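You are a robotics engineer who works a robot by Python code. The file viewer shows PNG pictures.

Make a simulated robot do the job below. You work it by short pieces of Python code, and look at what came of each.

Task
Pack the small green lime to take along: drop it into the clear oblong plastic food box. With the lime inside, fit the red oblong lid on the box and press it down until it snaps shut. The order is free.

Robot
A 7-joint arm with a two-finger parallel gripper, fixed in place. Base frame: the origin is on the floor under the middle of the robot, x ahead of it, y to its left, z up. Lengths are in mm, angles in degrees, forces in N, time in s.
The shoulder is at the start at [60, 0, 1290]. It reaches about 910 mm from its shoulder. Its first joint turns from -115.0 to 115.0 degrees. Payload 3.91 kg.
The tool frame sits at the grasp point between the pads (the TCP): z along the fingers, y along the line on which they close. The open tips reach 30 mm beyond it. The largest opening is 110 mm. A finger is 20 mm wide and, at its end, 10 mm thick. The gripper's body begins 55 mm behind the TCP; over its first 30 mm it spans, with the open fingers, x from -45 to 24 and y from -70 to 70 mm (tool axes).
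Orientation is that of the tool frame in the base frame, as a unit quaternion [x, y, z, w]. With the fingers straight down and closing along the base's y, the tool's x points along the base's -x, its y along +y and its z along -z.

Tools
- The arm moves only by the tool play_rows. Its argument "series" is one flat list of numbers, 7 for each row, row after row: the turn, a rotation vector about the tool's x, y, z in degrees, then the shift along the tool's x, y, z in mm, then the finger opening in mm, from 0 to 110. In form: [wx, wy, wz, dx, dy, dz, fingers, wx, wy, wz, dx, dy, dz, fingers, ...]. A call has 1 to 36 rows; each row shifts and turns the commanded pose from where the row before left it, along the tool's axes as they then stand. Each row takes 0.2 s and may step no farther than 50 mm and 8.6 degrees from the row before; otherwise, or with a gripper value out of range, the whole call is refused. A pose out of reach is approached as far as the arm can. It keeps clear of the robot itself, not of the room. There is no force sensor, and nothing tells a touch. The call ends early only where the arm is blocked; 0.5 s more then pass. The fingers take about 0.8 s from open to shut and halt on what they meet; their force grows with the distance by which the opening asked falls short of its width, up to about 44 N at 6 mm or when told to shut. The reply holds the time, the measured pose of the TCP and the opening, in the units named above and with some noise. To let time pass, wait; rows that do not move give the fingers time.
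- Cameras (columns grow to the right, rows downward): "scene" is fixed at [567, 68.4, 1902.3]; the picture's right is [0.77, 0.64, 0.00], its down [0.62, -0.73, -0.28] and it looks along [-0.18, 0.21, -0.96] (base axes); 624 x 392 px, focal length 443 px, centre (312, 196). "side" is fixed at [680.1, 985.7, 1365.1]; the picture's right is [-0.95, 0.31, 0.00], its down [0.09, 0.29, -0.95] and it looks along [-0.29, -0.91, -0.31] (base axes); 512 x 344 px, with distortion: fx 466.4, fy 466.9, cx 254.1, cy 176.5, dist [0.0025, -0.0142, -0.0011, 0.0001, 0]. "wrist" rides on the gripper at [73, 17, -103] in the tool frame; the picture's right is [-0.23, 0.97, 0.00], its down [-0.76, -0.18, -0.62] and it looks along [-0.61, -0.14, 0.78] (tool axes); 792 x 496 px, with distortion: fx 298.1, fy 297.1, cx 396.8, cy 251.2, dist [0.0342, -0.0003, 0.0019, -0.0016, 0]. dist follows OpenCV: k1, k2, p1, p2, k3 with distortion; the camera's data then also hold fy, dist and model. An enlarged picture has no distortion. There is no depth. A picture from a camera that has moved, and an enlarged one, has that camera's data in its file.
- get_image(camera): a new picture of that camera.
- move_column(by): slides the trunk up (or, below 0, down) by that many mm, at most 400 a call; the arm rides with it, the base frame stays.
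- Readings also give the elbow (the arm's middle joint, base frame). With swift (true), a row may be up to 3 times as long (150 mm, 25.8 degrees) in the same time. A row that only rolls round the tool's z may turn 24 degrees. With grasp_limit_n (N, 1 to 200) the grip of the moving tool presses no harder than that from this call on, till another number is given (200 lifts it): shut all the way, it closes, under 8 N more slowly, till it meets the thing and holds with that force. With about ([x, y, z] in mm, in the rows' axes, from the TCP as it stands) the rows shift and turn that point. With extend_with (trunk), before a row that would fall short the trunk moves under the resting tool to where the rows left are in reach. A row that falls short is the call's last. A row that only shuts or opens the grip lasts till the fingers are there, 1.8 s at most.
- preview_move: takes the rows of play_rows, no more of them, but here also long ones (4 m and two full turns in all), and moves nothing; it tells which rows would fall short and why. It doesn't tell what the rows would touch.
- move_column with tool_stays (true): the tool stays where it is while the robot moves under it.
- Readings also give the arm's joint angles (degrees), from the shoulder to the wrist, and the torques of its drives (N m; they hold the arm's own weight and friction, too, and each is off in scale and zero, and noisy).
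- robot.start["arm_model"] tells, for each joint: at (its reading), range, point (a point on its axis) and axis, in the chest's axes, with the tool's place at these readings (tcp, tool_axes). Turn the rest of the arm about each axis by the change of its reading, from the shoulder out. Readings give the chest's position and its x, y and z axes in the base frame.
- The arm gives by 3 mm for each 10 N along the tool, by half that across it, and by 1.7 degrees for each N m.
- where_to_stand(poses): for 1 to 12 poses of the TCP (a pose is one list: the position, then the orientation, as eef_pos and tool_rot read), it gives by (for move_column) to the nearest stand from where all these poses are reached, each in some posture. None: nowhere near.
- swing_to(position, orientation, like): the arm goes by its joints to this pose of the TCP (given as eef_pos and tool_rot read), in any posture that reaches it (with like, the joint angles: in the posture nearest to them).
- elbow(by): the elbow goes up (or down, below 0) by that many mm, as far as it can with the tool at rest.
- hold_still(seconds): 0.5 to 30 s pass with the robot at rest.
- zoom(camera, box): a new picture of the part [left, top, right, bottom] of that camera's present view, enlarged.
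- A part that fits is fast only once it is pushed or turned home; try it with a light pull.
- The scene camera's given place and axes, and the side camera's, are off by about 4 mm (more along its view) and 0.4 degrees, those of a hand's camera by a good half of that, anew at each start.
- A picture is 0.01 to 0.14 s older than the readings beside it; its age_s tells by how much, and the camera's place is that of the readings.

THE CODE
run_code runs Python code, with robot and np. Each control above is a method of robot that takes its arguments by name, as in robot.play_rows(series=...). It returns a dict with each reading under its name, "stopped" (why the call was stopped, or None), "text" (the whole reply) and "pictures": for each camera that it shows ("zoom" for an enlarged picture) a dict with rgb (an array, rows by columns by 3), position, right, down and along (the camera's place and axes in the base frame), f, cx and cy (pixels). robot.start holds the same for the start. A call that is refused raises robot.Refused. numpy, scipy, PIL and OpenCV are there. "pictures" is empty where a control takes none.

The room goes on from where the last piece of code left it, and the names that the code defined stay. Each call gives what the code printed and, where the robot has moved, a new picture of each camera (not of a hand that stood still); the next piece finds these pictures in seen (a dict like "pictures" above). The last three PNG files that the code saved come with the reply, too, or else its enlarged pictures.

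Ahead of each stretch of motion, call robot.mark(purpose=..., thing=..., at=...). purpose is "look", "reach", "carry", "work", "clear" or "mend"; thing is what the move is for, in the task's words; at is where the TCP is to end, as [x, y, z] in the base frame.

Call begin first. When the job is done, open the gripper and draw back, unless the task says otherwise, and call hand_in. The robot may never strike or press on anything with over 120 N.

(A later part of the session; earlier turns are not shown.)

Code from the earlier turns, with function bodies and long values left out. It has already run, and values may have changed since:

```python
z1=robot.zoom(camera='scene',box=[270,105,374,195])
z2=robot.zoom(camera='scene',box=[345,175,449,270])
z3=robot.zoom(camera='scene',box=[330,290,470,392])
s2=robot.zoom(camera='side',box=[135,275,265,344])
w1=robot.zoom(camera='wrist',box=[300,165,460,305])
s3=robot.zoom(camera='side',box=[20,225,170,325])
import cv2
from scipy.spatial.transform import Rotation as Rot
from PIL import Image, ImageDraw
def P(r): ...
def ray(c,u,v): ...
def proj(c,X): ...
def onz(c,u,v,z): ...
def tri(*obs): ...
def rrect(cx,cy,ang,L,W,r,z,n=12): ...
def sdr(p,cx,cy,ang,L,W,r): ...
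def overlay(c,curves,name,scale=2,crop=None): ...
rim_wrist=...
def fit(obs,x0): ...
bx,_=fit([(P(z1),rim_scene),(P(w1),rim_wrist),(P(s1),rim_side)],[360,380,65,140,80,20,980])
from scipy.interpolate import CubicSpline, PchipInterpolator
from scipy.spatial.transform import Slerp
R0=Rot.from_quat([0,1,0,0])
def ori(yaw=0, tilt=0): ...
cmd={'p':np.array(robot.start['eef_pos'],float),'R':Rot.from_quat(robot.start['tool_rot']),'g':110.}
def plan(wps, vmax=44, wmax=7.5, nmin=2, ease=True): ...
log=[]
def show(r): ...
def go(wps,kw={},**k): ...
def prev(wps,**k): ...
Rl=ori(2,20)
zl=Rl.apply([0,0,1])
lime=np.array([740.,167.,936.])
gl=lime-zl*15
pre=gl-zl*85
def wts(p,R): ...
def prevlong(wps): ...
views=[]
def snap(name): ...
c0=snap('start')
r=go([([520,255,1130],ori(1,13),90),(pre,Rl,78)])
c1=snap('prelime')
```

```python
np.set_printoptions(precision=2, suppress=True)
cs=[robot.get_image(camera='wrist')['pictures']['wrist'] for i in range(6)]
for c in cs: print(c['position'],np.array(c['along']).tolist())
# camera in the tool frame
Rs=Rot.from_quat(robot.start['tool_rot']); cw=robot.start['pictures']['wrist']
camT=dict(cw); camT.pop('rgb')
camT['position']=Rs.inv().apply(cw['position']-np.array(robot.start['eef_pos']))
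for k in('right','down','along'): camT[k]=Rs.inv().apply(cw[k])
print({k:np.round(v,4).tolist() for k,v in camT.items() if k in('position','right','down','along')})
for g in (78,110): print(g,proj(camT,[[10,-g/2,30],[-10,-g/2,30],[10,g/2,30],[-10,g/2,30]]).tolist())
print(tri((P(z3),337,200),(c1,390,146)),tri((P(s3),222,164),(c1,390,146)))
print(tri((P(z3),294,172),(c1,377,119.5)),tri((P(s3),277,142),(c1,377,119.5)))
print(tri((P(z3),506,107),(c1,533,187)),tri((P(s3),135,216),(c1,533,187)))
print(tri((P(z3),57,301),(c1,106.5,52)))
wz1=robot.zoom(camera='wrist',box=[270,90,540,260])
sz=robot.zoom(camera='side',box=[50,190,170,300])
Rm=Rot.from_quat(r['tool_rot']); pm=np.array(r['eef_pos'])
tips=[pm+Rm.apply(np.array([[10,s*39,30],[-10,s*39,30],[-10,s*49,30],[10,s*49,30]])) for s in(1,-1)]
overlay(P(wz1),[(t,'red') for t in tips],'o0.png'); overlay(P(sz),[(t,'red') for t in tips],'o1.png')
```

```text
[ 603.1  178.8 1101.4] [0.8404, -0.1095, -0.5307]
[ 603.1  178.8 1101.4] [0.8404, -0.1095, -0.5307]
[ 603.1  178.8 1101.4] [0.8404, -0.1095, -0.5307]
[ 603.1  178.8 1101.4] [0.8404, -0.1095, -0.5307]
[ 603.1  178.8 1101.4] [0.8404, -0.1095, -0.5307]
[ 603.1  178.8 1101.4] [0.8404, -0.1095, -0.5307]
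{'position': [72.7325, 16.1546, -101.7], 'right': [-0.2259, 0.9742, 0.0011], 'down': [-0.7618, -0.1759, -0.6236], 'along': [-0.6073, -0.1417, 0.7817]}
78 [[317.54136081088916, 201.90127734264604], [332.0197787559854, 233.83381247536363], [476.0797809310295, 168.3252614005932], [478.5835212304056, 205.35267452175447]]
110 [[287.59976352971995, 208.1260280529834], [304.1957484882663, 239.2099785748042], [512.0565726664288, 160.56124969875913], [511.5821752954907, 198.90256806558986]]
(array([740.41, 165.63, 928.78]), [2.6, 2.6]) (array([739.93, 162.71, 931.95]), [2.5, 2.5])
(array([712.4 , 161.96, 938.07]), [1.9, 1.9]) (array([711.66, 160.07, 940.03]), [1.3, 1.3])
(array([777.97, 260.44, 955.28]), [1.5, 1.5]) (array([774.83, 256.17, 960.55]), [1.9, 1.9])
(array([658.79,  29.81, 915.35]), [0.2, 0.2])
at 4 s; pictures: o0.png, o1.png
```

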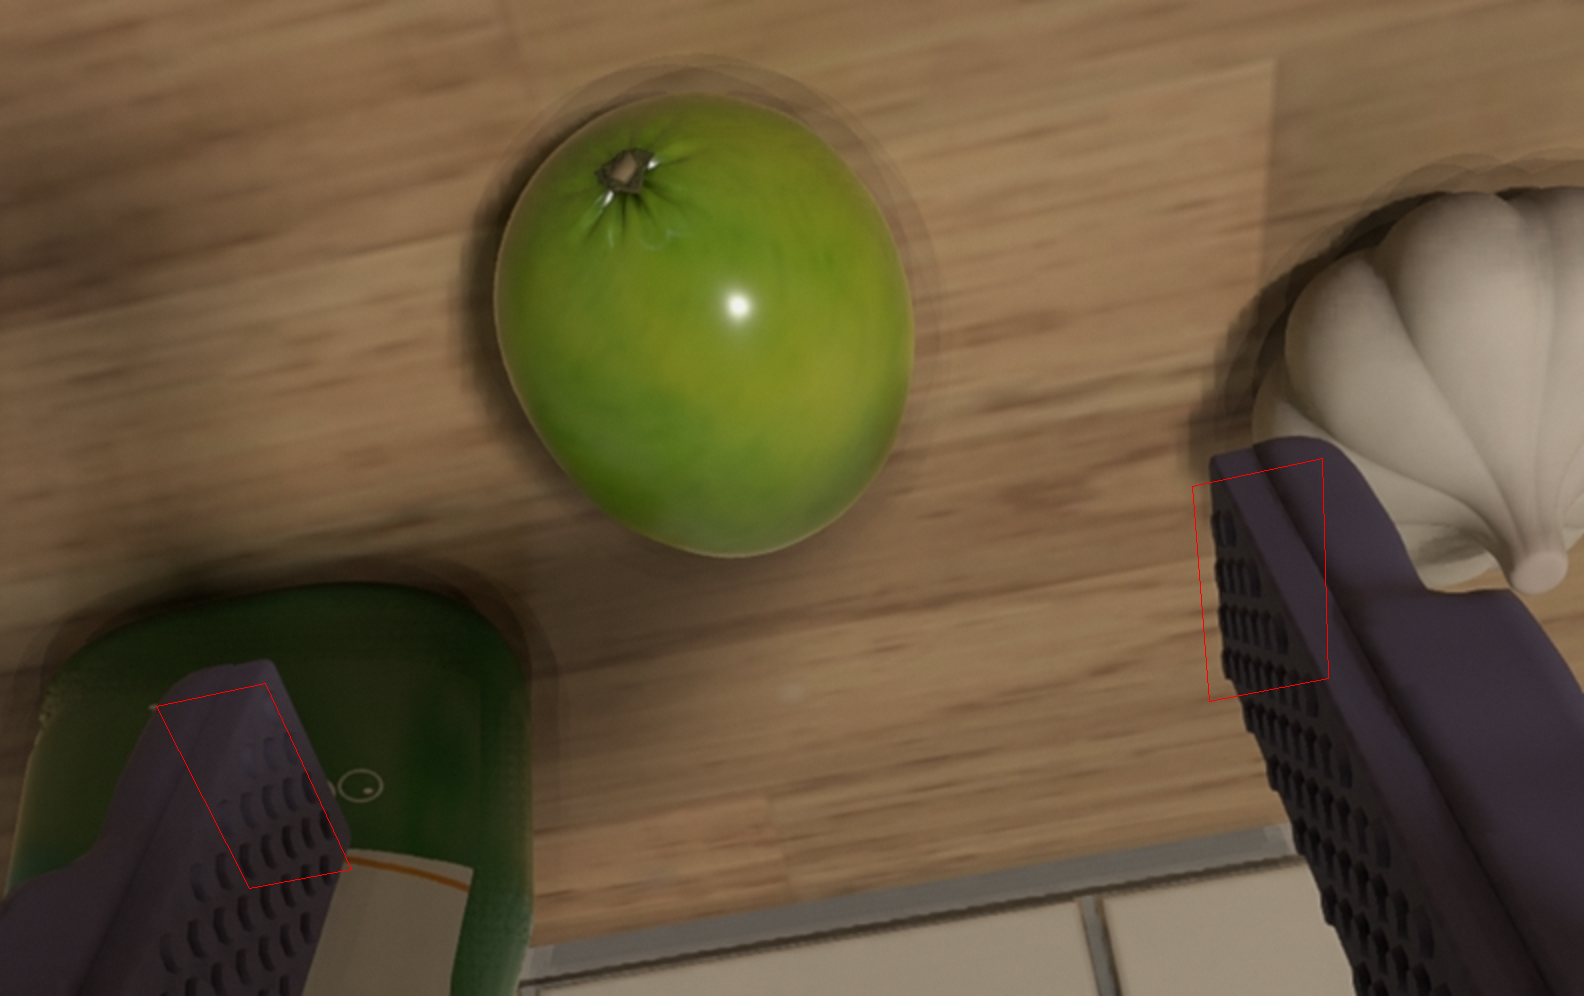

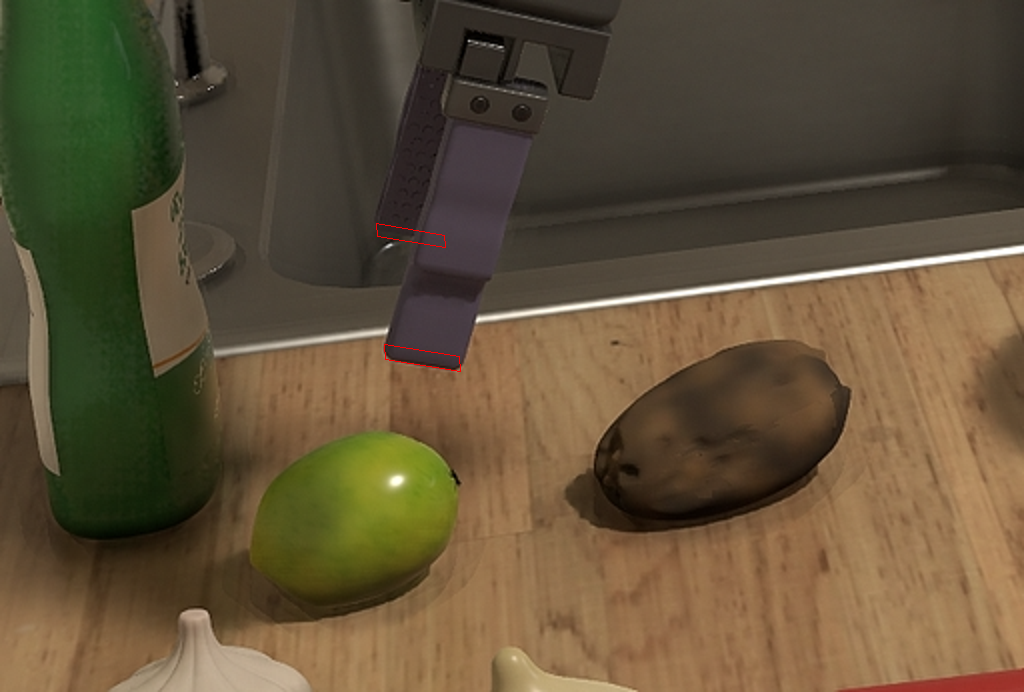

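```python
lime=np.array([740.,163.5,934.5]); gl=lime-zl*15
robot.mark(purpose='reach',thing='small green lime',at=[float(x) for x in gl])
r=go([(gl,Rl,74)],vmax=30)
def grip(g,**kw):
    r=robot.play_rows(series=[0,0,0,0,0,0,float(g)],**kw); cmd['g']=g; log.append(r); show(r); return r
r=grip(0,grasp_limit_n=20)
sz=robot.zoom(camera='side',box=[50,200,170,310])
```

```text
t 4.6 pos [735.2, 162.2, 950.2] err [ 0.33 -1.12  1.6 ] rot err [-0.13, -0.04, 0.07] grip 74.1 stopped None
 joints [-17.7, 76.4, -6.1, 61.0, 2.0, 23.2, 13.5] tq [0.4, -23.93, -1.35, -5.94, -0.31, -0.52, 0.11] elbow [428.4, 113.5, 1345.6] chest [1.0, 0.0, 1290.5]
t 7.2 pos [734.8, 163.2, 949.6] err [-0.07 -0.12  1.  ] rot err [-0.13, -0.04, 0.07] grip 43.4 stopped None
 joints [-17.8, 76.5, -6.2, 60.7, 2.0, 23.5, 13.5] tq [0.88, -25.2, -1.16, -6.53, -0.29, -0.47, 0.04] elbow [428.4, 113.5, 1345.6] chest [1.2, 0.0, 1290.5]
at 7 s; pictures: scene, wrist, side, 040_zoom.png
```

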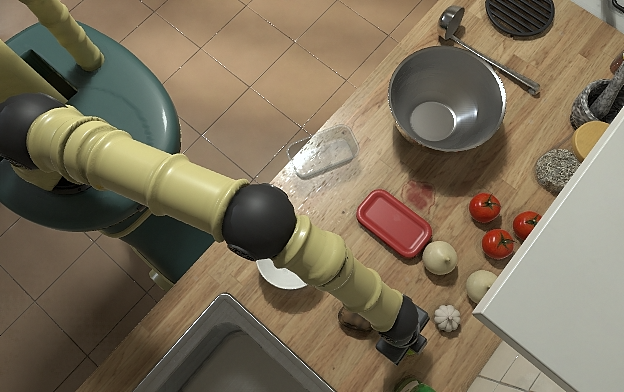

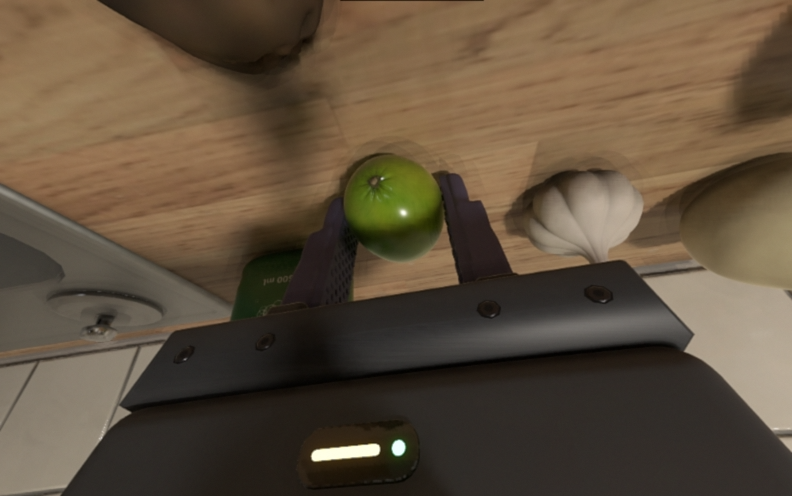

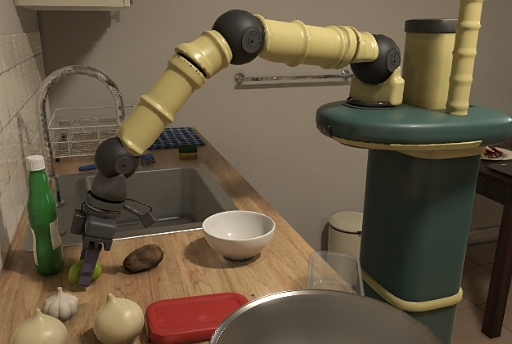

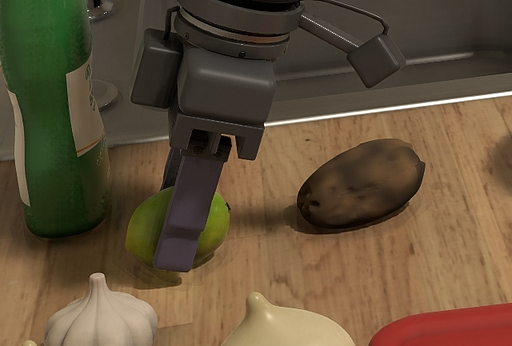

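```python
c2=snap('atlime')
robot.mark(purpose='carry',thing='small green lime',at=[340.,371.,958.])
Rb=ori(-27,0)
r=go([(gl+[-20,0,70],Rl,0),([580,240,1075],ori(-10,12),0),([340,371,1055],Rb,0)])
c3=snap('overbox')
wz3=robot.zoom(camera='wrist',box=[210,10,590,250])
overlay(c3,[(rrect(*bx),'red')],'o0.png')
```

```text
t 10.5 pos [339.5, 370.4, 1055.7] err [-0.5 -0.6  0.7] rot err [0.03, 0.11, 0.18] grip 43.4 stopped None
 joints [-61.9, 46.8, -12.1, 110.5, 21.6, 25.0, 60.4] tq [1.44, -18.1, -1.29, -3.91, -0.23, -0.19, 0.0] elbow [214.9, 267.9, 1529.4] chest [1.0, 0.0, 1290.5]
at 10 s; pictures: scene, wrist, side, o0.png
```

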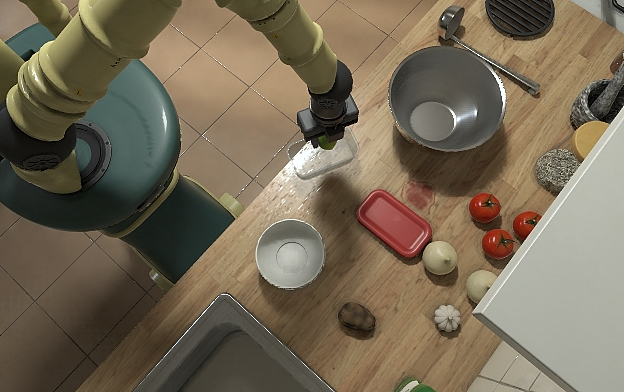

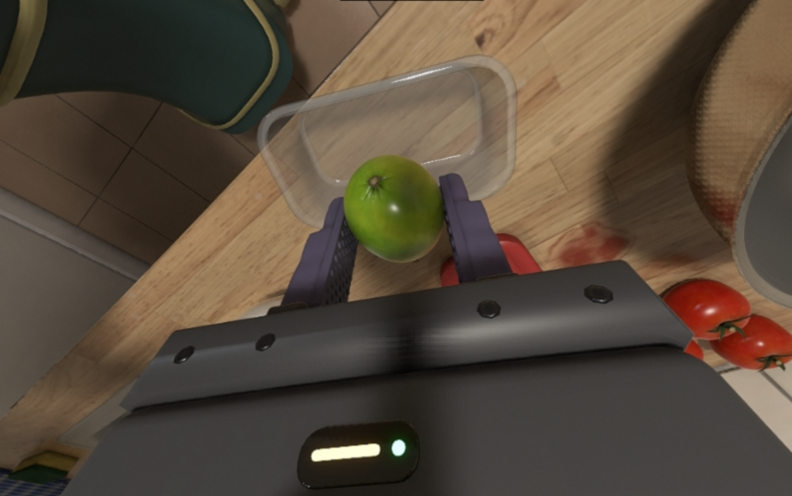

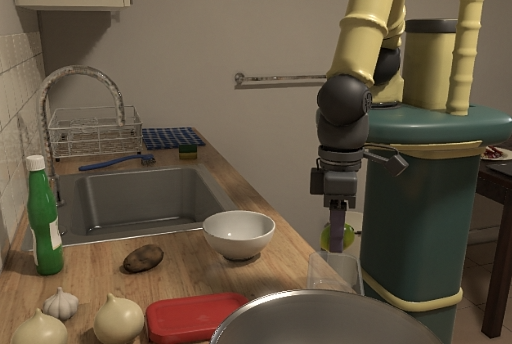

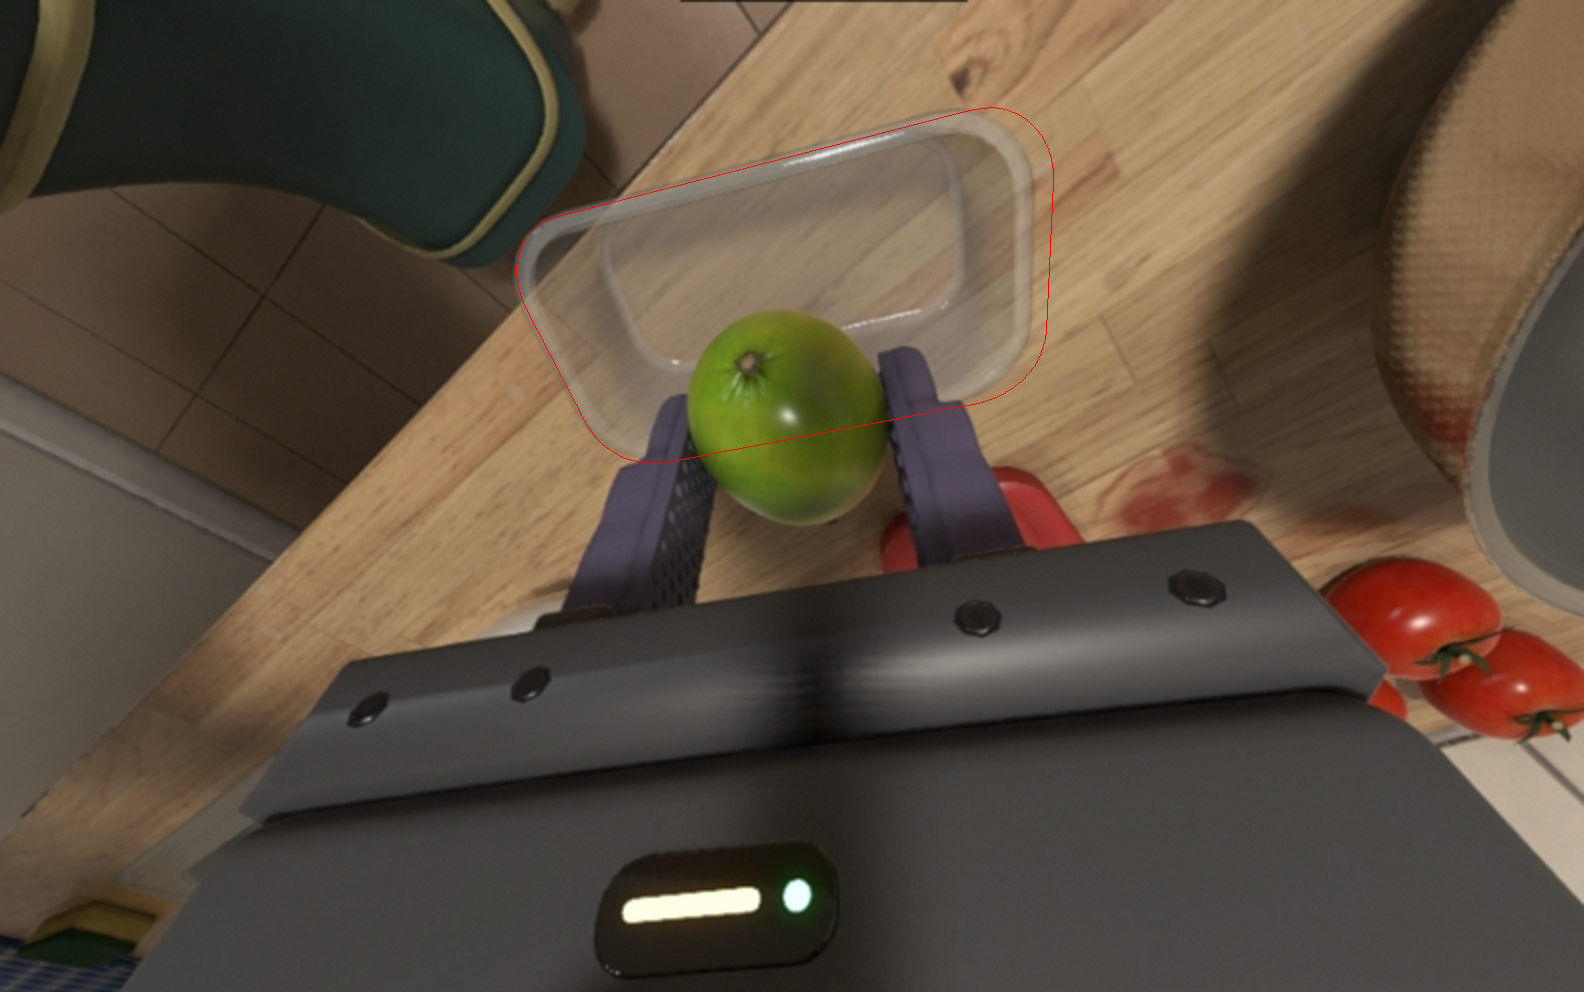

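```python
sc3=robot.zoom(camera='scene',box=[275,95,379,185]); sd3=robot.zoom(camera='side',box=[290,195,390,300]); r3=r
robot.mark(purpose='carry',thing='small green lime',at=[339.,369.,957.])
r=go([([339,369,957],Rb,0)],vmax=32)
c4=snap('inbox'); r4=r
sc4=robot.zoom(camera='scene',box=[275,105,379,190]); sd4=robot.zoom(camera='side',box=[290,225,390,305])
robot.mark(purpose='clear',thing='small green lime',at=[339.,369.,1045.])
r=grip(66)
c5=snap('released')
r=go([([339,369,1045],Rb,72)],vmax=36)
c6=snap('abovebox'); r6=r
wz6=robot.zoom(camera='wrist',box=[220,20,570,260])
```

```text
t 11.9 pos [338.7, 368.2, 958.4] err [-0.3 -0.8  1.4] rot err [0.05, 0.22, 0.18] grip 43.4 stopped None
 joints [-57.8, 59.3, -6.8, 107.4, 24.0, 14.8, 57.7] tq [0.85, -20.34, -1.38, -3.57, -0.37, 0.02, 0.05] elbow [251.2, 294.8, 1458.7] chest [1.1, 0.1, 1290.5]
t 12.4 pos [338.9, 368.3, 958.1] err [-0.1 -0.7  1.1] rot err [0.05, 0.22, 0.18] grip 65.8 stopped None
 joints [-57.8, 59.3, -6.8, 107.3, 24.0, 14.8, 57.8] tq [0.66, -19.81, -0.81, -3.05, -0.26, -0.08, 0.03] elbow [252.8, 296.3, 1455.6] chest [1.0, 0.1, 1290.5]
t 14.2 pos [338.5, 367.4, 1045.9] err [-0.5 -1.6  0.9] rot err [0.16, 0.2, 0.18] grip 71.8 stopped None
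 joints [-61.1, 47.8, -11.3, 111.0, 22.2, 23.2, 59.6] tq [0.7, -18.89, -0.92, -3.48, -0.26, -0.17, -0.02] elbow [217.9, 268.9, 1525.3] chest [0.9, 0.0, 1290.5]
at 14 s; pictures: scene, wrist, side, 051_zoom.png, 052_zoom.png, 057_zoom.png
```

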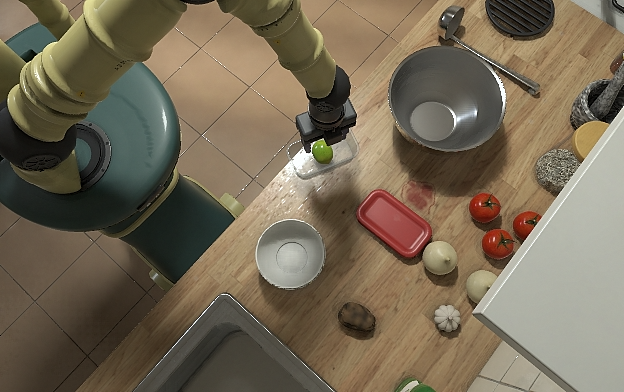

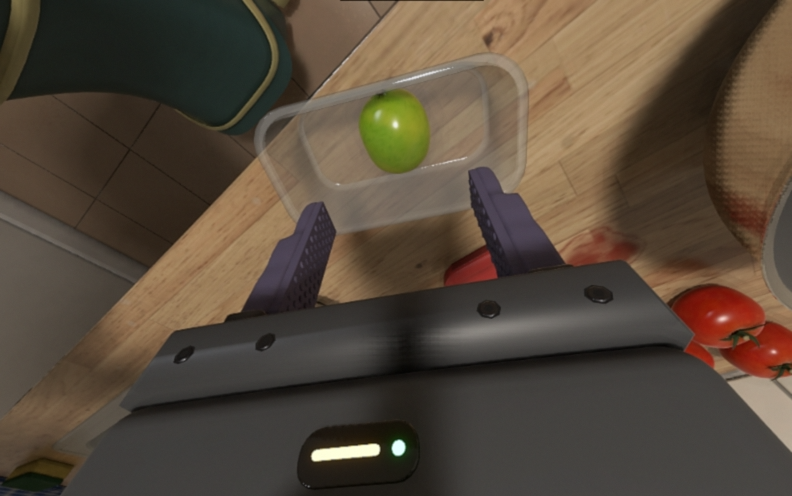

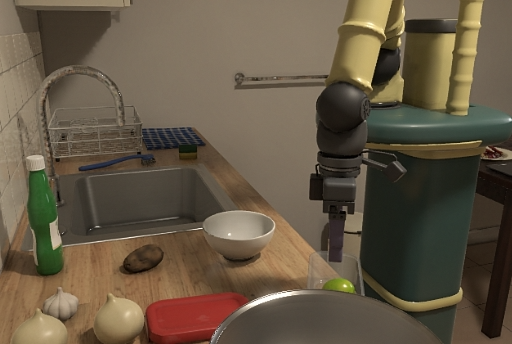

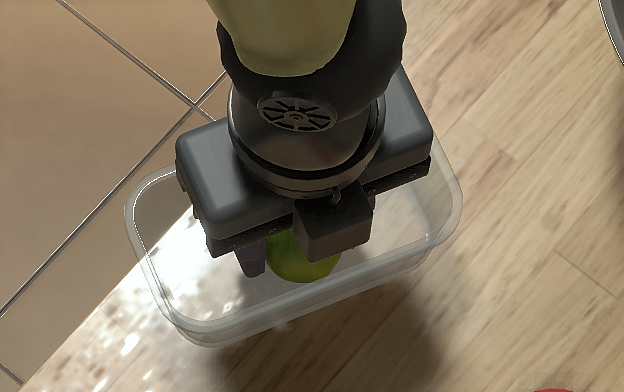

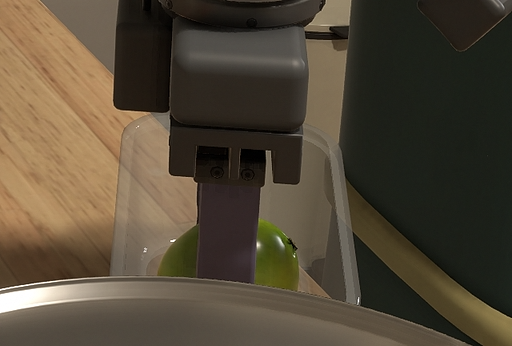

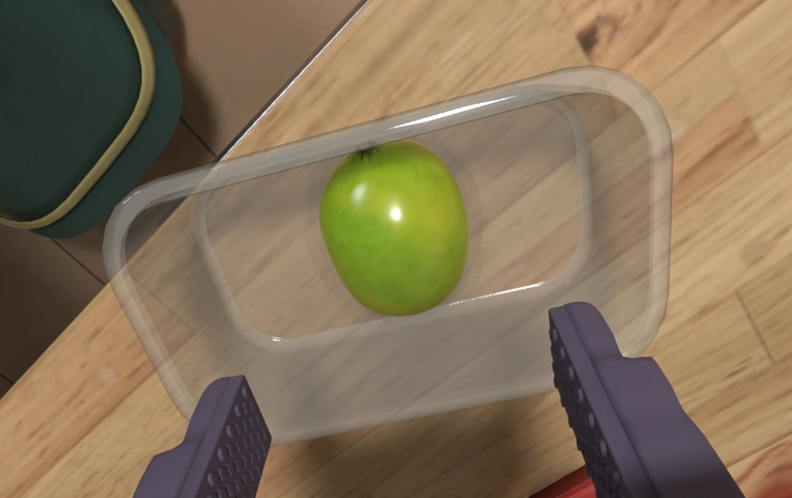

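```python
overlay(c5,[],'o0.png',scale=2); overlay(P(wz6),[],'o1.png',scale=2)
for n,c,_ in views: print(n,c['position'],c['along'],c['age_s'])
print(P(wz6)['position'])
```

```text
start [ 126.5  444.3 1288.2] [ 0.61 -0.14 -0.78] 0.115
prelime [ 603.1  178.8 1101.4] [ 0.84 -0.11 -0.53] 0.094
atlime [ 631.9  176.1 1020.1] [ 0.84 -0.11 -0.53] 0.118
overbox [ 282.2  418.5 1158.6] [ 0.48 -0.4  -0.78] 0.113
inbox [ 282.7  417.5 1060.6] [ 0.48 -0.4  -0.78] 0.119
released [ 282.9  417.7 1060.3] [ 0.48 -0.4  -0.78] 0.104
abovebox [ 281.7  414.4 1148.1] [ 0.48 -0.4  -0.78] 0.111
[ 281.7  414.4 1148.1]
at 14 s; pictures: o0.png, o1.png
```

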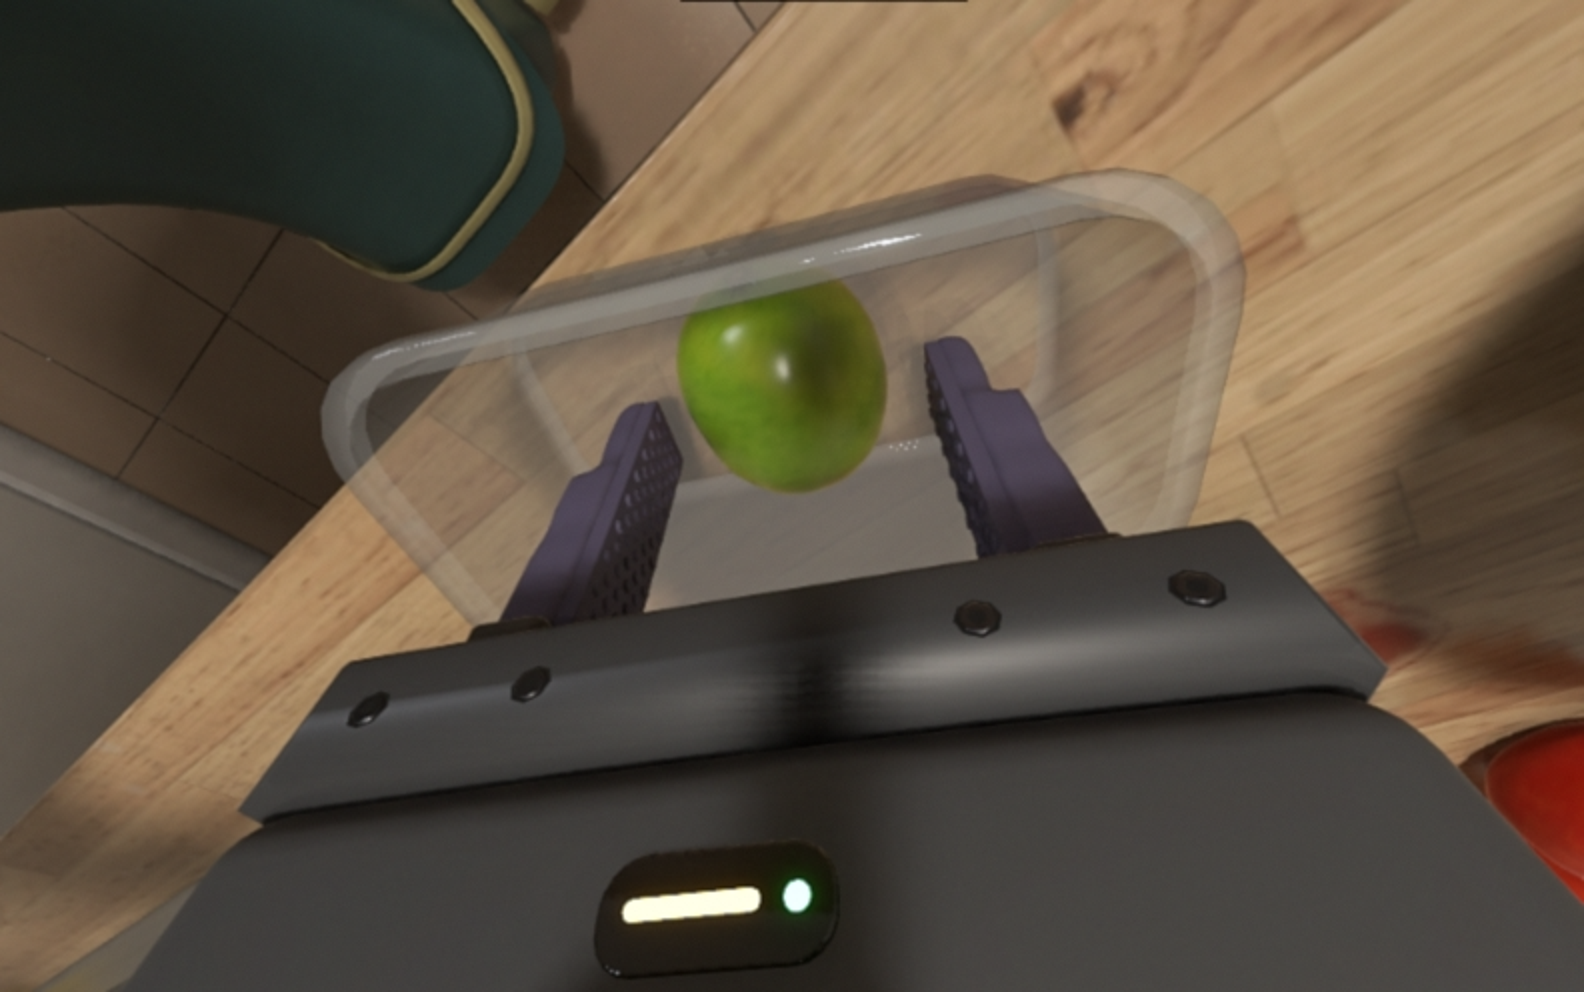

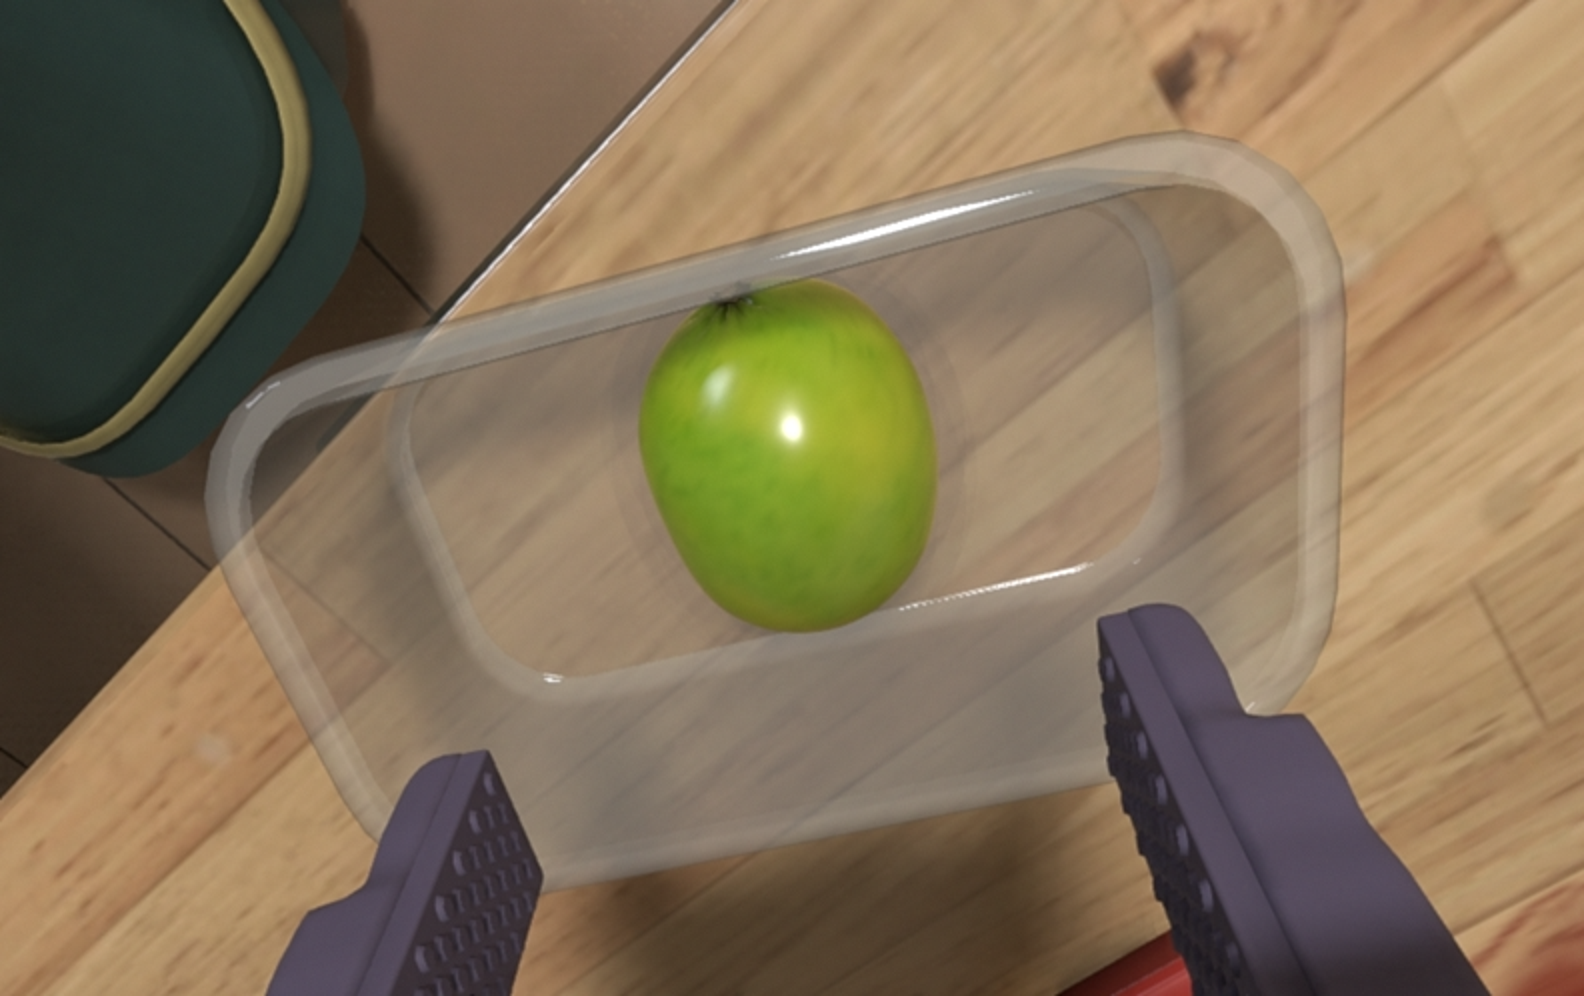

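```python
def h2(pts): return [((u+.5)/2-.5,(v+.5)/2-.5) for u,v in pts]
rim6=h2([(205,500),(212,455),(232,412),(275,375),(330,352),(430,325),(700,254),(950,186),(1125,140),(1185,130),(1240,143),(1290,177),(1325,220),(1343,268),(1346,320),(1341,480),(1335,615),(1325,655),(1300,692),(1100,784),(850,834),(560,889),(375,838),(345,800),(280,685),(220,568)])
rim5=h2([(321,420),(328,385),(360,357),(420,333),(500,318),(1075,174),(1120,168),(1165,176),(1205,199),(1233,232),(1245,270),(1243,305),(1215,420),(1190,520),(470,628),(400,548),(345,485),(327,455)])
for obs in ([(P(wz6),rim6),(c5,rim5)],[(P(wz6),rim6),(c5,rim5),(P(w1),rim_wrist)]):
    print(fit(obs,[340,370,63,158,88,22,972]))
def rect(c,x0,y0,x1,y1,z,res=0.5):
    xs=np.arange(x0,x1,res); ys=np.arange(y0,y1,res); Xg,Yg=np.meshgrid(xs,ys)
    Xw=np.c_[Xg.ravel(),Yg.ravel(),np.full(Xg.size,z)]
    uv=proj(c,Xw).astype(np.float32); dep=(Xw-c['position'])@c['along']; uv[dep<20]=-10
    return cv2.remap(c['rgb'],uv[:,0].reshape(Xg.shape),uv[:,1].reshape(Xg.shape),cv2.INTER_CUBIC)
ims=[rect(c,280,200,560,560,913,1.0) for c in (P(z1),P(w1),c0,c5,c6,P(wz6))]
Image.fromarray(np.vstack([np.hstack(ims[:3]),np.hstack(ims[3:])])).resize((1680,1440)).save('o0.png')
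```

```text
(array([336.9 , 366.79,  63.4 , 163.55,  91.17,  27.14, 964.79]), np.float64(0.7474999648997664))
(array([336.61, 367.55,  63.16, 162.91,  90.56,  26.53, 964.96]), np.float64(1.0231991852522955))
at 14 s; pictures: o0.png
```

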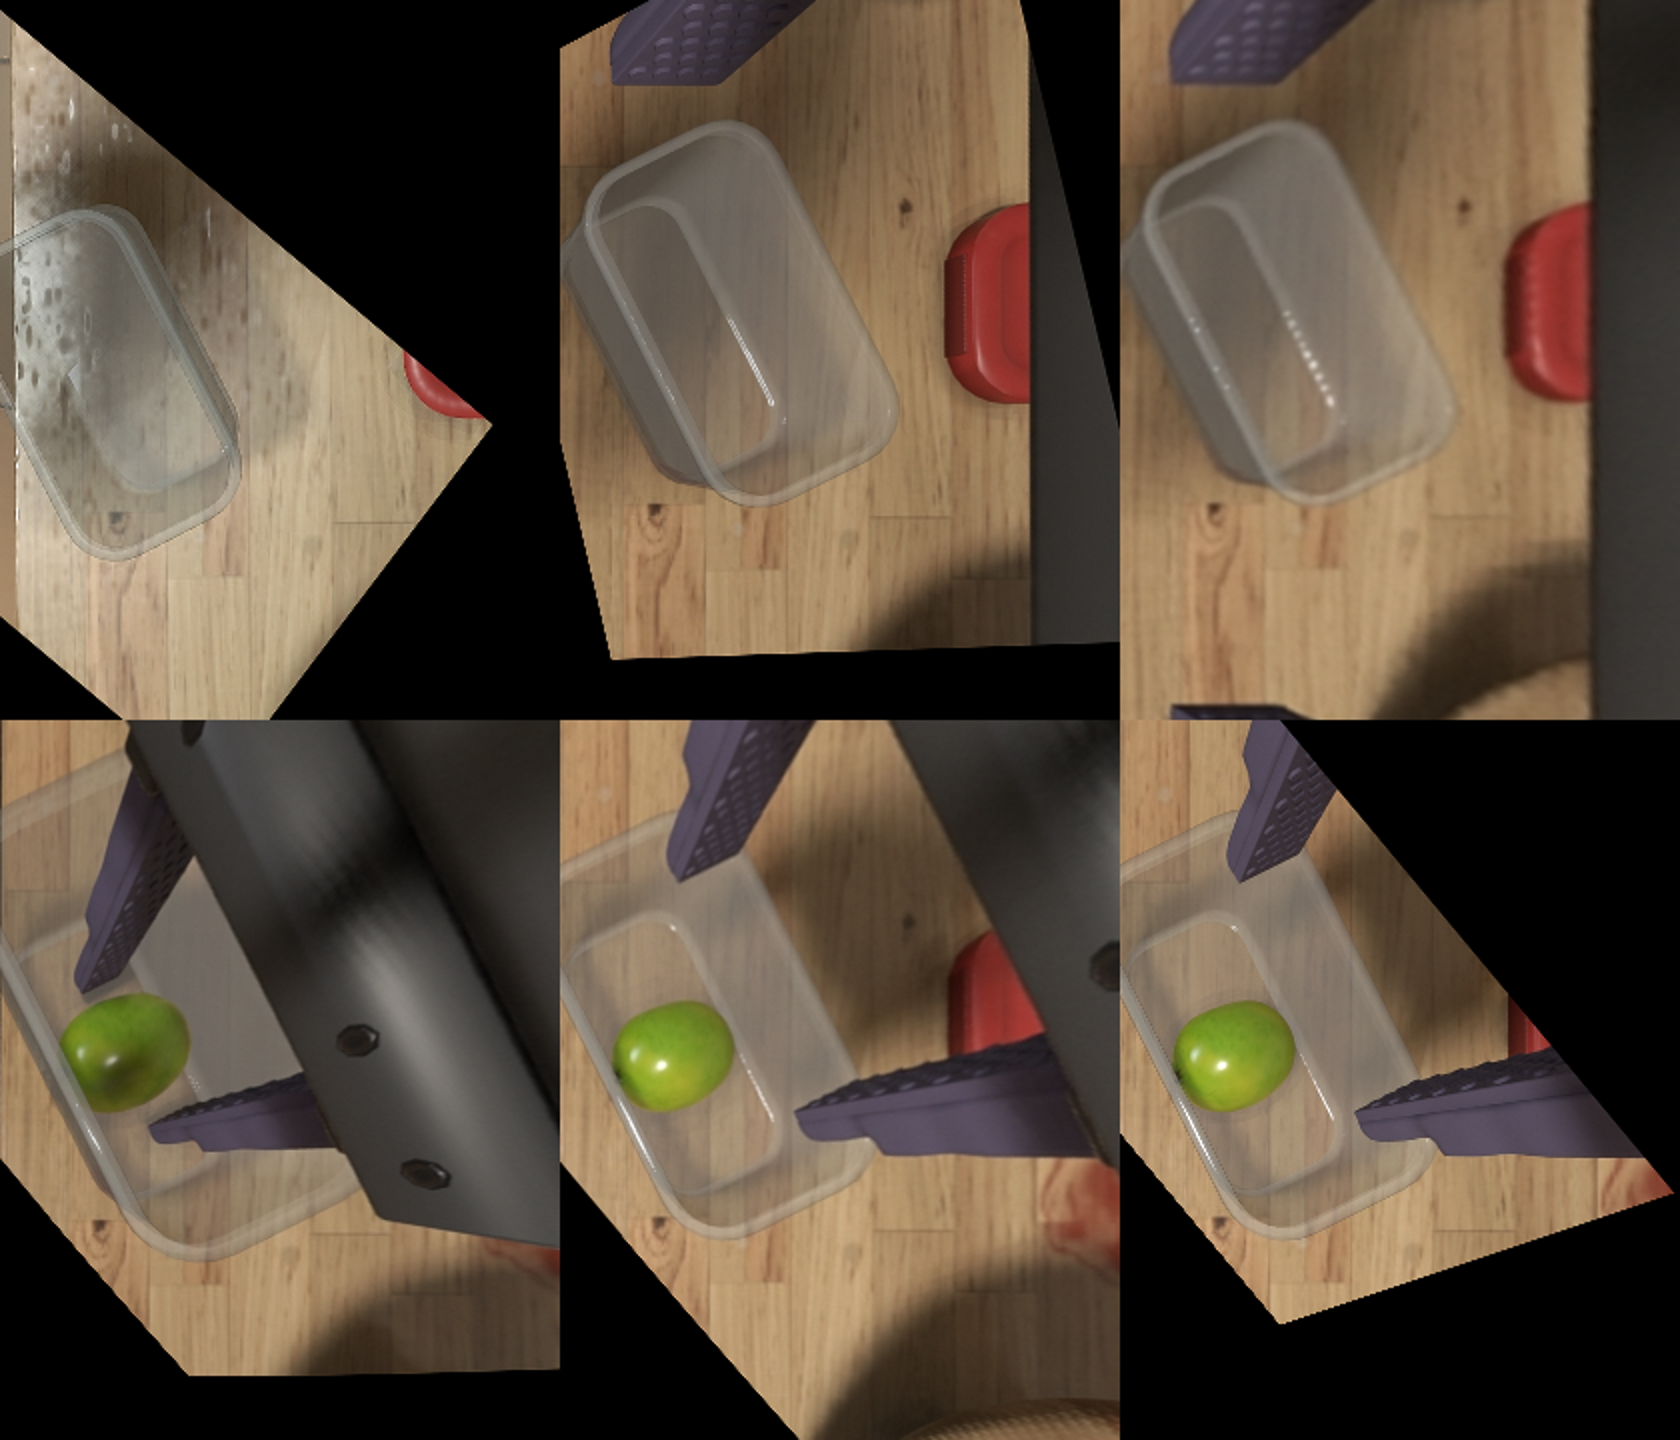

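```python
def Z(cam,box): return P(robot.zoom(camera=cam,box=box))
tiles=[Z('scene',b) for b in ([330,130,450,205],[300,215,420,290],[300,290,420,365],[380,260,500,335],[380,320,500,392],[340,60,460,135],[420,150,540,225])]
stiles=[Z('side',b) for b in ([60,235,200,330],[170,235,310,330])]
wz6b=Z('wrist',[440,0,740,270]); wz6c=Z('wrist',[130,130,400,330])
# (camera, group, pose id)
V=[(P(z1),'scene',0),(P(z2),'scene',0),(P(z3),'scene',0)]+[(t,'scene',0) for t in tiles]+[(t,'side',0) for t in stiles]+[(P(s2),'side',0),(P(s3),'side',0)]
V+=[(P(w1),'wrist','start'),(c0,'wrist','start'),(c1,'wrist','prelime'),(P(wz1),'wrist','prelime'),(c2,'wrist','atlime'),(c3,'wrist','overbox'),(P(wz3),'wrist','overbox'),(c5,'wrist','released'),(c6,'wrist','abovebox'),(P(wz6),'wrist','abovebox'),(wz6b,'wrist','abovebox'),(wz6c,'wrist','abovebox')]
X0,Y0,X1,Y1,ZC=285,0,890,700,910
def prep(c,ZC=ZC):
    im=rect(c,X0,Y0,X1,Y1,ZC,0.5)
    hsv=cv2.cvtColor(cv2.GaussianBlur(im,(0,0),3),cv2.COLOR_RGB2HSV)
    m=((hsv[...,0]>=6)&(hsv[...,0]<=21)&(hsv[...,1]>55)&(hsv[...,2]>70)).astype(np.uint8)
    m=cv2.morphologyEx(m,cv2.MORPH_CLOSE,np.ones((15,15),np.uint8)); m&=(im.sum(2)>0)
    g=np.log(im.astype(np.float32).mean(2)+5); g=cv2.GaussianBlur(g,(0,0),1.6)-cv2.GaussianBlur(g,(0,0),7)
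    return g,cv2.erode(m,np.ones((15,15),np.uint8))
RV=[prep(c) for c,_,_ in V]
def match(i,j,h=32,s=22,step=30):
    (a,ma),(b,mb)=RV[i],RV[j]; mm=cv2.erode(ma&mb,np.ones((2*h+1,2*h+1),np.uint8)); out=[]
    for y in range(h+s,a.shape[0]-h-s,step):
        for x in range(h+s,a.shape[1]-h-s,step):
            if not mm[y,x]: continue
            R=cv2.matchTemplate(b[y-h-s:y+h+s+1,x-h-s:x+h+s+1],a[y-h:y+h+1,x-h:x+h+1],cv2.TM_CCOEFF_NORMED)
            _,mx,_,(u,v)=cv2.minMaxLoc(R)
            if mx<0.7 or min(u,v)<4 or max(u,v)>2*s-4: continue
            if min(mx-R[v+4,u],mx-R[v-4,u],mx-R[v,u-4],mx-R[v,u+4])<0.03: continue
            du=.5*(R[v,u-1]-R[v,u+1])/(R[v,u-1]-2*mx+R[v,u+1]); dv=.5*(R[v-1,u]-R[v+1,u])/(R[v-1,u]-2*mx+R[v+1,u])
            out.append([X0+x*.5,Y0+y*.5,X0+(x+u+du-s)*.5,Y0+(y+v+dv-s)*.5])
    return np.array(out)
M={}
def domatch(new):
  for j in new:
    for i in range(j):
        if V[i][1:]==V[j][1:] or (RV[i][1]&RV[j][1]).sum()<5000: continue
        m=match(i,j)
        if len(m): M[i,j]=m
domatch(range(len(V)))
for (i,j),m in M.items(): print(i,V[i][1:],j,V[j][1:],len(m),np.median(m[:,:2],0),np.median(m[:,2:]-m[:,:2],0))
Image.fromarray(tiles[0]['rgb']).save('o0.png')
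```

```text
2 ('scene', 0) 10 ('side', 0) 2 [732.  244.5] [ 0.37 -9.15]
6 ('scene', 0) 10 ('side', 0) 2 [732.  244.5] [ 0.3  -9.19]
2 ('scene', 0) 13 ('side', 0) 2 [732.  244.5] [ 0.38 -9.04]
6 ('scene', 0) 13 ('side', 0) 2 [732.  244.5] [ 0.3  -9.08]
0 ('scene', 0) 14 ('wrist', 'start') 14 [417.  484.5] [-8.66 -4.23]
1 ('scene', 0) 14 ('wrist', 'start') 9 [477. 282.] [-7.34 -2.45]
3 ('scene', 0) 14 ('wrist', 'start') 16 [447.  454.5] [-8.7  -3.58]
11 ('side', 0) 14 ('wrist', 'start') 5 [432. 267.] [-3.91  8.96]
0 ('scene', 0) 15 ('wrist', 'start') 10 [394.5 492. ] [-9.19 -5.07]
1 ('scene', 0) 15 ('wrist', 'start') 6 [462.  289.5] [-8.03 -2.86]
3 ('scene', 0) 15 ('wrist', 'start') 6 [462.  454.5] [-9.22 -4.01]
11 ('side', 0) 15 ('wrist', 'start') 8 [432. 252.] [-4.67  8.92]
12 ('side', 0) 15 ('wrist', 'start') 3 [462. 252.] [-5.36  8.99]
2 ('scene', 0) 16 ('wrist', 'prelime') 44 [717. 117.] [ 0.09 -3.6 ]
5 ('scene', 0) 16 ('wrist', 'prelime') 9 [702. 177.] [-0.54 -4.47]
6 ('scene', 0) 16 ('wrist', 'prelime') 14 [717. 237.] [-1.56 -5.07]
7 ('scene', 0) 16 ('wrist', 'prelime') 13 [837. 192.] [-2.39 -3.13]
10 ('side', 0) 16 ('wrist', 'prelime') 24 [717. 102.] [-1.83  7.4 ]
13 ('side', 0) 16 ('wrist', 'prelime') 11 [717. 177.] [-1.56  5.93]
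2 ('scene', 0) 17 ('wrist', 'prelime') 14 [829.5 192. ] [-1.89 -2.97]
7 ('scene', 0) 17 ('wrist', 'prelime') 13 [837. 192.] [-1.99 -2.91]
10 ('side', 0) 17 ('wrist', 'prelime') 1 [747. 102.] [-2.09  6.94]
13 ('side', 0) 17 ('wrist', 'prelime') 2 [822.  169.5] [-3.93  6.31]
2 ('scene', 0) 18 ('wrist', 'atlime') 18 [717.  87.] [ 0.04 -3.66]
5 ('scene', 0) 18 ('wrist', 'atlime') 5 [702. 192.] [-0.47 -6.3 ]
6 ('scene', 0) 18 ('wrist', 'atlime') 12 [717. 237.] [-1.47 -6.81]
10 ('side', 0) 18 ('wrist', 'atlime') 13 [717. 162.] [-1.86  5.24]
13 ('side', 0) 18 ('wrist', 'atlime') 6 [724.5 214.5] [-1.63  2.62]
16 ('wrist', 'prelime') 18 ('wrist', 'atlime') 36 [717.   94.5] [-0.   -0.23]
17 ('wrist', 'prelime') 18 ('wrist', 'atlime') 2 [852.  154.5] [-2.84 -1.3 ]
0 ('scene', 0) 19 ('wrist', 'overbox') 19 [432. 462.] [-7.89 -5.73]
1 ('scene', 0) 19 ('wrist', 'overbox') 3 [537. 432.] [-7.95 -4.1 ]
3 ('scene', 0) 19 ('wrist', 'overbox') 26 [462. 447.] [-7.95 -5.4 ]
11 ('side', 0) 19 ('wrist', 'overbox') 1 [342. 207.] [-1.68  8.85]
14 ('wrist', 'start') 19 ('wrist', 'overbox') 31 [432. 447.] [ 0.77 -1.93]
15 ('wrist', 'start') 19 ('wrist', 'overbox') 57 [402. 432.] [ 1.38 -1.35]
0 ('scene', 0) 20 ('wrist', 'overbox') 10 [447. 432.] [-7.49 -5.41]
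3 ('scene', 0) 20 ('wrist', 'overbox') 13 [462. 432.] [-7.62 -5.19]
14 ('wrist', 'start') 20 ('wrist', 'overbox') 19 [432. 447.] [ 1.01 -1.85]
15 ('wrist', 'start') 20 ('wrist', 'overbox') 17 [447. 447.] [ 1.61 -1.47]
0 ('scene', 0) 21 ('wrist', 'released') 7 [417. 492.] [-7.71 -5.62]
3 ('scene', 0) 21 ('wrist', 'released') 5 [447. 477.] [-7.86 -4.74]
14 ('wrist', 'start') 21 ('wrist', 'released') 9 [417. 477.] [ 1.02 -1.14]
15 ('wrist', 'start') 21 ('wrist', 'released') 15 [417. 477.] [ 1.6  -0.54]
19 ('wrist', 'overbox') 21 ('wrist', 'released') 20 [402. 477.] [0.35 1.03]
20 ('wrist', 'overbox') 21 ('wrist', 'released') 3 [387. 477.] [0.21 1.14]
0 ('scene', 0) 22 ('wrist', 'abovebox') 12 [424.5 477. ] [-7.56 -7.07]
1 ('scene', 0) 22 ('wrist', 'abovebox') 2 [492. 372.] [-6.72 -5.42]
3 ('scene', 0) 22 ('wrist', 'abovebox') 19 [462. 462.] [-7.53 -6.52]
11 ('side', 0) 22 ('wrist', 'abovebox') 9 [417. 252.] [-2.49  6.55]
14 ('wrist', 'start') 22 ('wrist', 'abovebox') 35 [432. 447.] [ 1.16 -2.84]
15 ('wrist', 'start') 22 ('wrist', 'abovebox') 57 [402. 282.] [ 1.96 -2.4 ]
19 ('wrist', 'overbox') 22 ('wrist', 'abovebox') 95 [372. 447.] [ 0.47 -1.05]
20 ('wrist', 'overbox') 22 ('wrist', 'abovebox') 35 [372. 447.] [ 0.17 -0.67]
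21 ('wrist', 'released') 22 ('wrist', 'abovebox') 26 [424.5 484.5] [ 0.16 -1.9 ]
0 ('scene', 0) 23 ('wrist', 'abovebox') 2 [439.5 447. ] [-7.01 -6.53]
3 ('scene', 0) 23 ('wrist', 'abovebox') 2 [439.5 447. ] [-7.07 -6.5 ]
14 ('wrist', 'start') 23 ('wrist', 'abovebox') 8 [409.5 447. ] [ 1.38 -2.88]
15 ('wrist', 'start') 23 ('wrist', 'abovebox') 5 [417. 447.] [ 1.98 -2.48]
19 ('wrist', 'overbox') 23 ('wrist', 'abovebox') 28 [364.5 432. ] [ 0.6  -0.59]
20 ('wrist', 'overbox') 23 ('wrist', 'abovebox') 27 [372. 432.] [ 0.41 -0.56]
21 ('wrist', 'released') 23 ('wrist', 'abovebox') 2 [312.  214.5] [-0.6  -4.59]
0 ('scene', 0) 24 ('wrist', 'abovebox') 13 [417. 477.] [-7.39 -7.02]
1 ('scene', 0) 24 ('wrist', 'abovebox') 1 [537. 447.] [-7.15 -5.5 ]
3 ('scene', 0) 24 ('wrist', 'abovebox') 18 [462. 462.] [-7.34 -6.45]
14 ('wrist', 'start') 24 ('wrist', 'abovebox') 28 [424.5 462. ] [ 1.36 -2.86]
15 ('wrist', 'start') 24 ('wrist', 'abovebox') 27 [417. 462.] [ 1.94 -2.47]
19 ('wrist', 'overbox') 24 ('wrist', 'abovebox') 51 [402. 462.] [ 0.55 -0.85]
20 ('wrist', 'overbox') 24 ('wrist', 'abovebox') 28 [387. 447.] [ 0.34 -0.52]
21 ('wrist', 'released') 24 ('wrist', 'abovebox') 18 [432. 492.] [ 0.43 -1.76]
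11 ('side', 0) 25 ('wrist', 'abovebox') 4 [372. 207.] [-1.12  7.3 ]
14 ('wrist', 'start') 25 ('wrist', 'abovebox') 2 [424.5 237. ] [ 1.68 -2.23]
15 ('wrist', 'start') 25 ('wrist', 'abovebox') 23 [327.  87.] [ 2.58 -1.54]
19 ('wrist', 'overbox') 25 ('wrist', 'abovebox') 33 [312. 117.] [ 1.07 -1.9 ]
20 ('wrist', 'overbox') 25 ('wrist', 'abovebox') 6 [312.  259.5] [ 0.65 -1.69]
21 ('wrist', 'released') 25 ('wrist', 'abovebox') 6 [312.   64.5] [-0.57 -7.04]
at 14 s; pictures: o0.png
```

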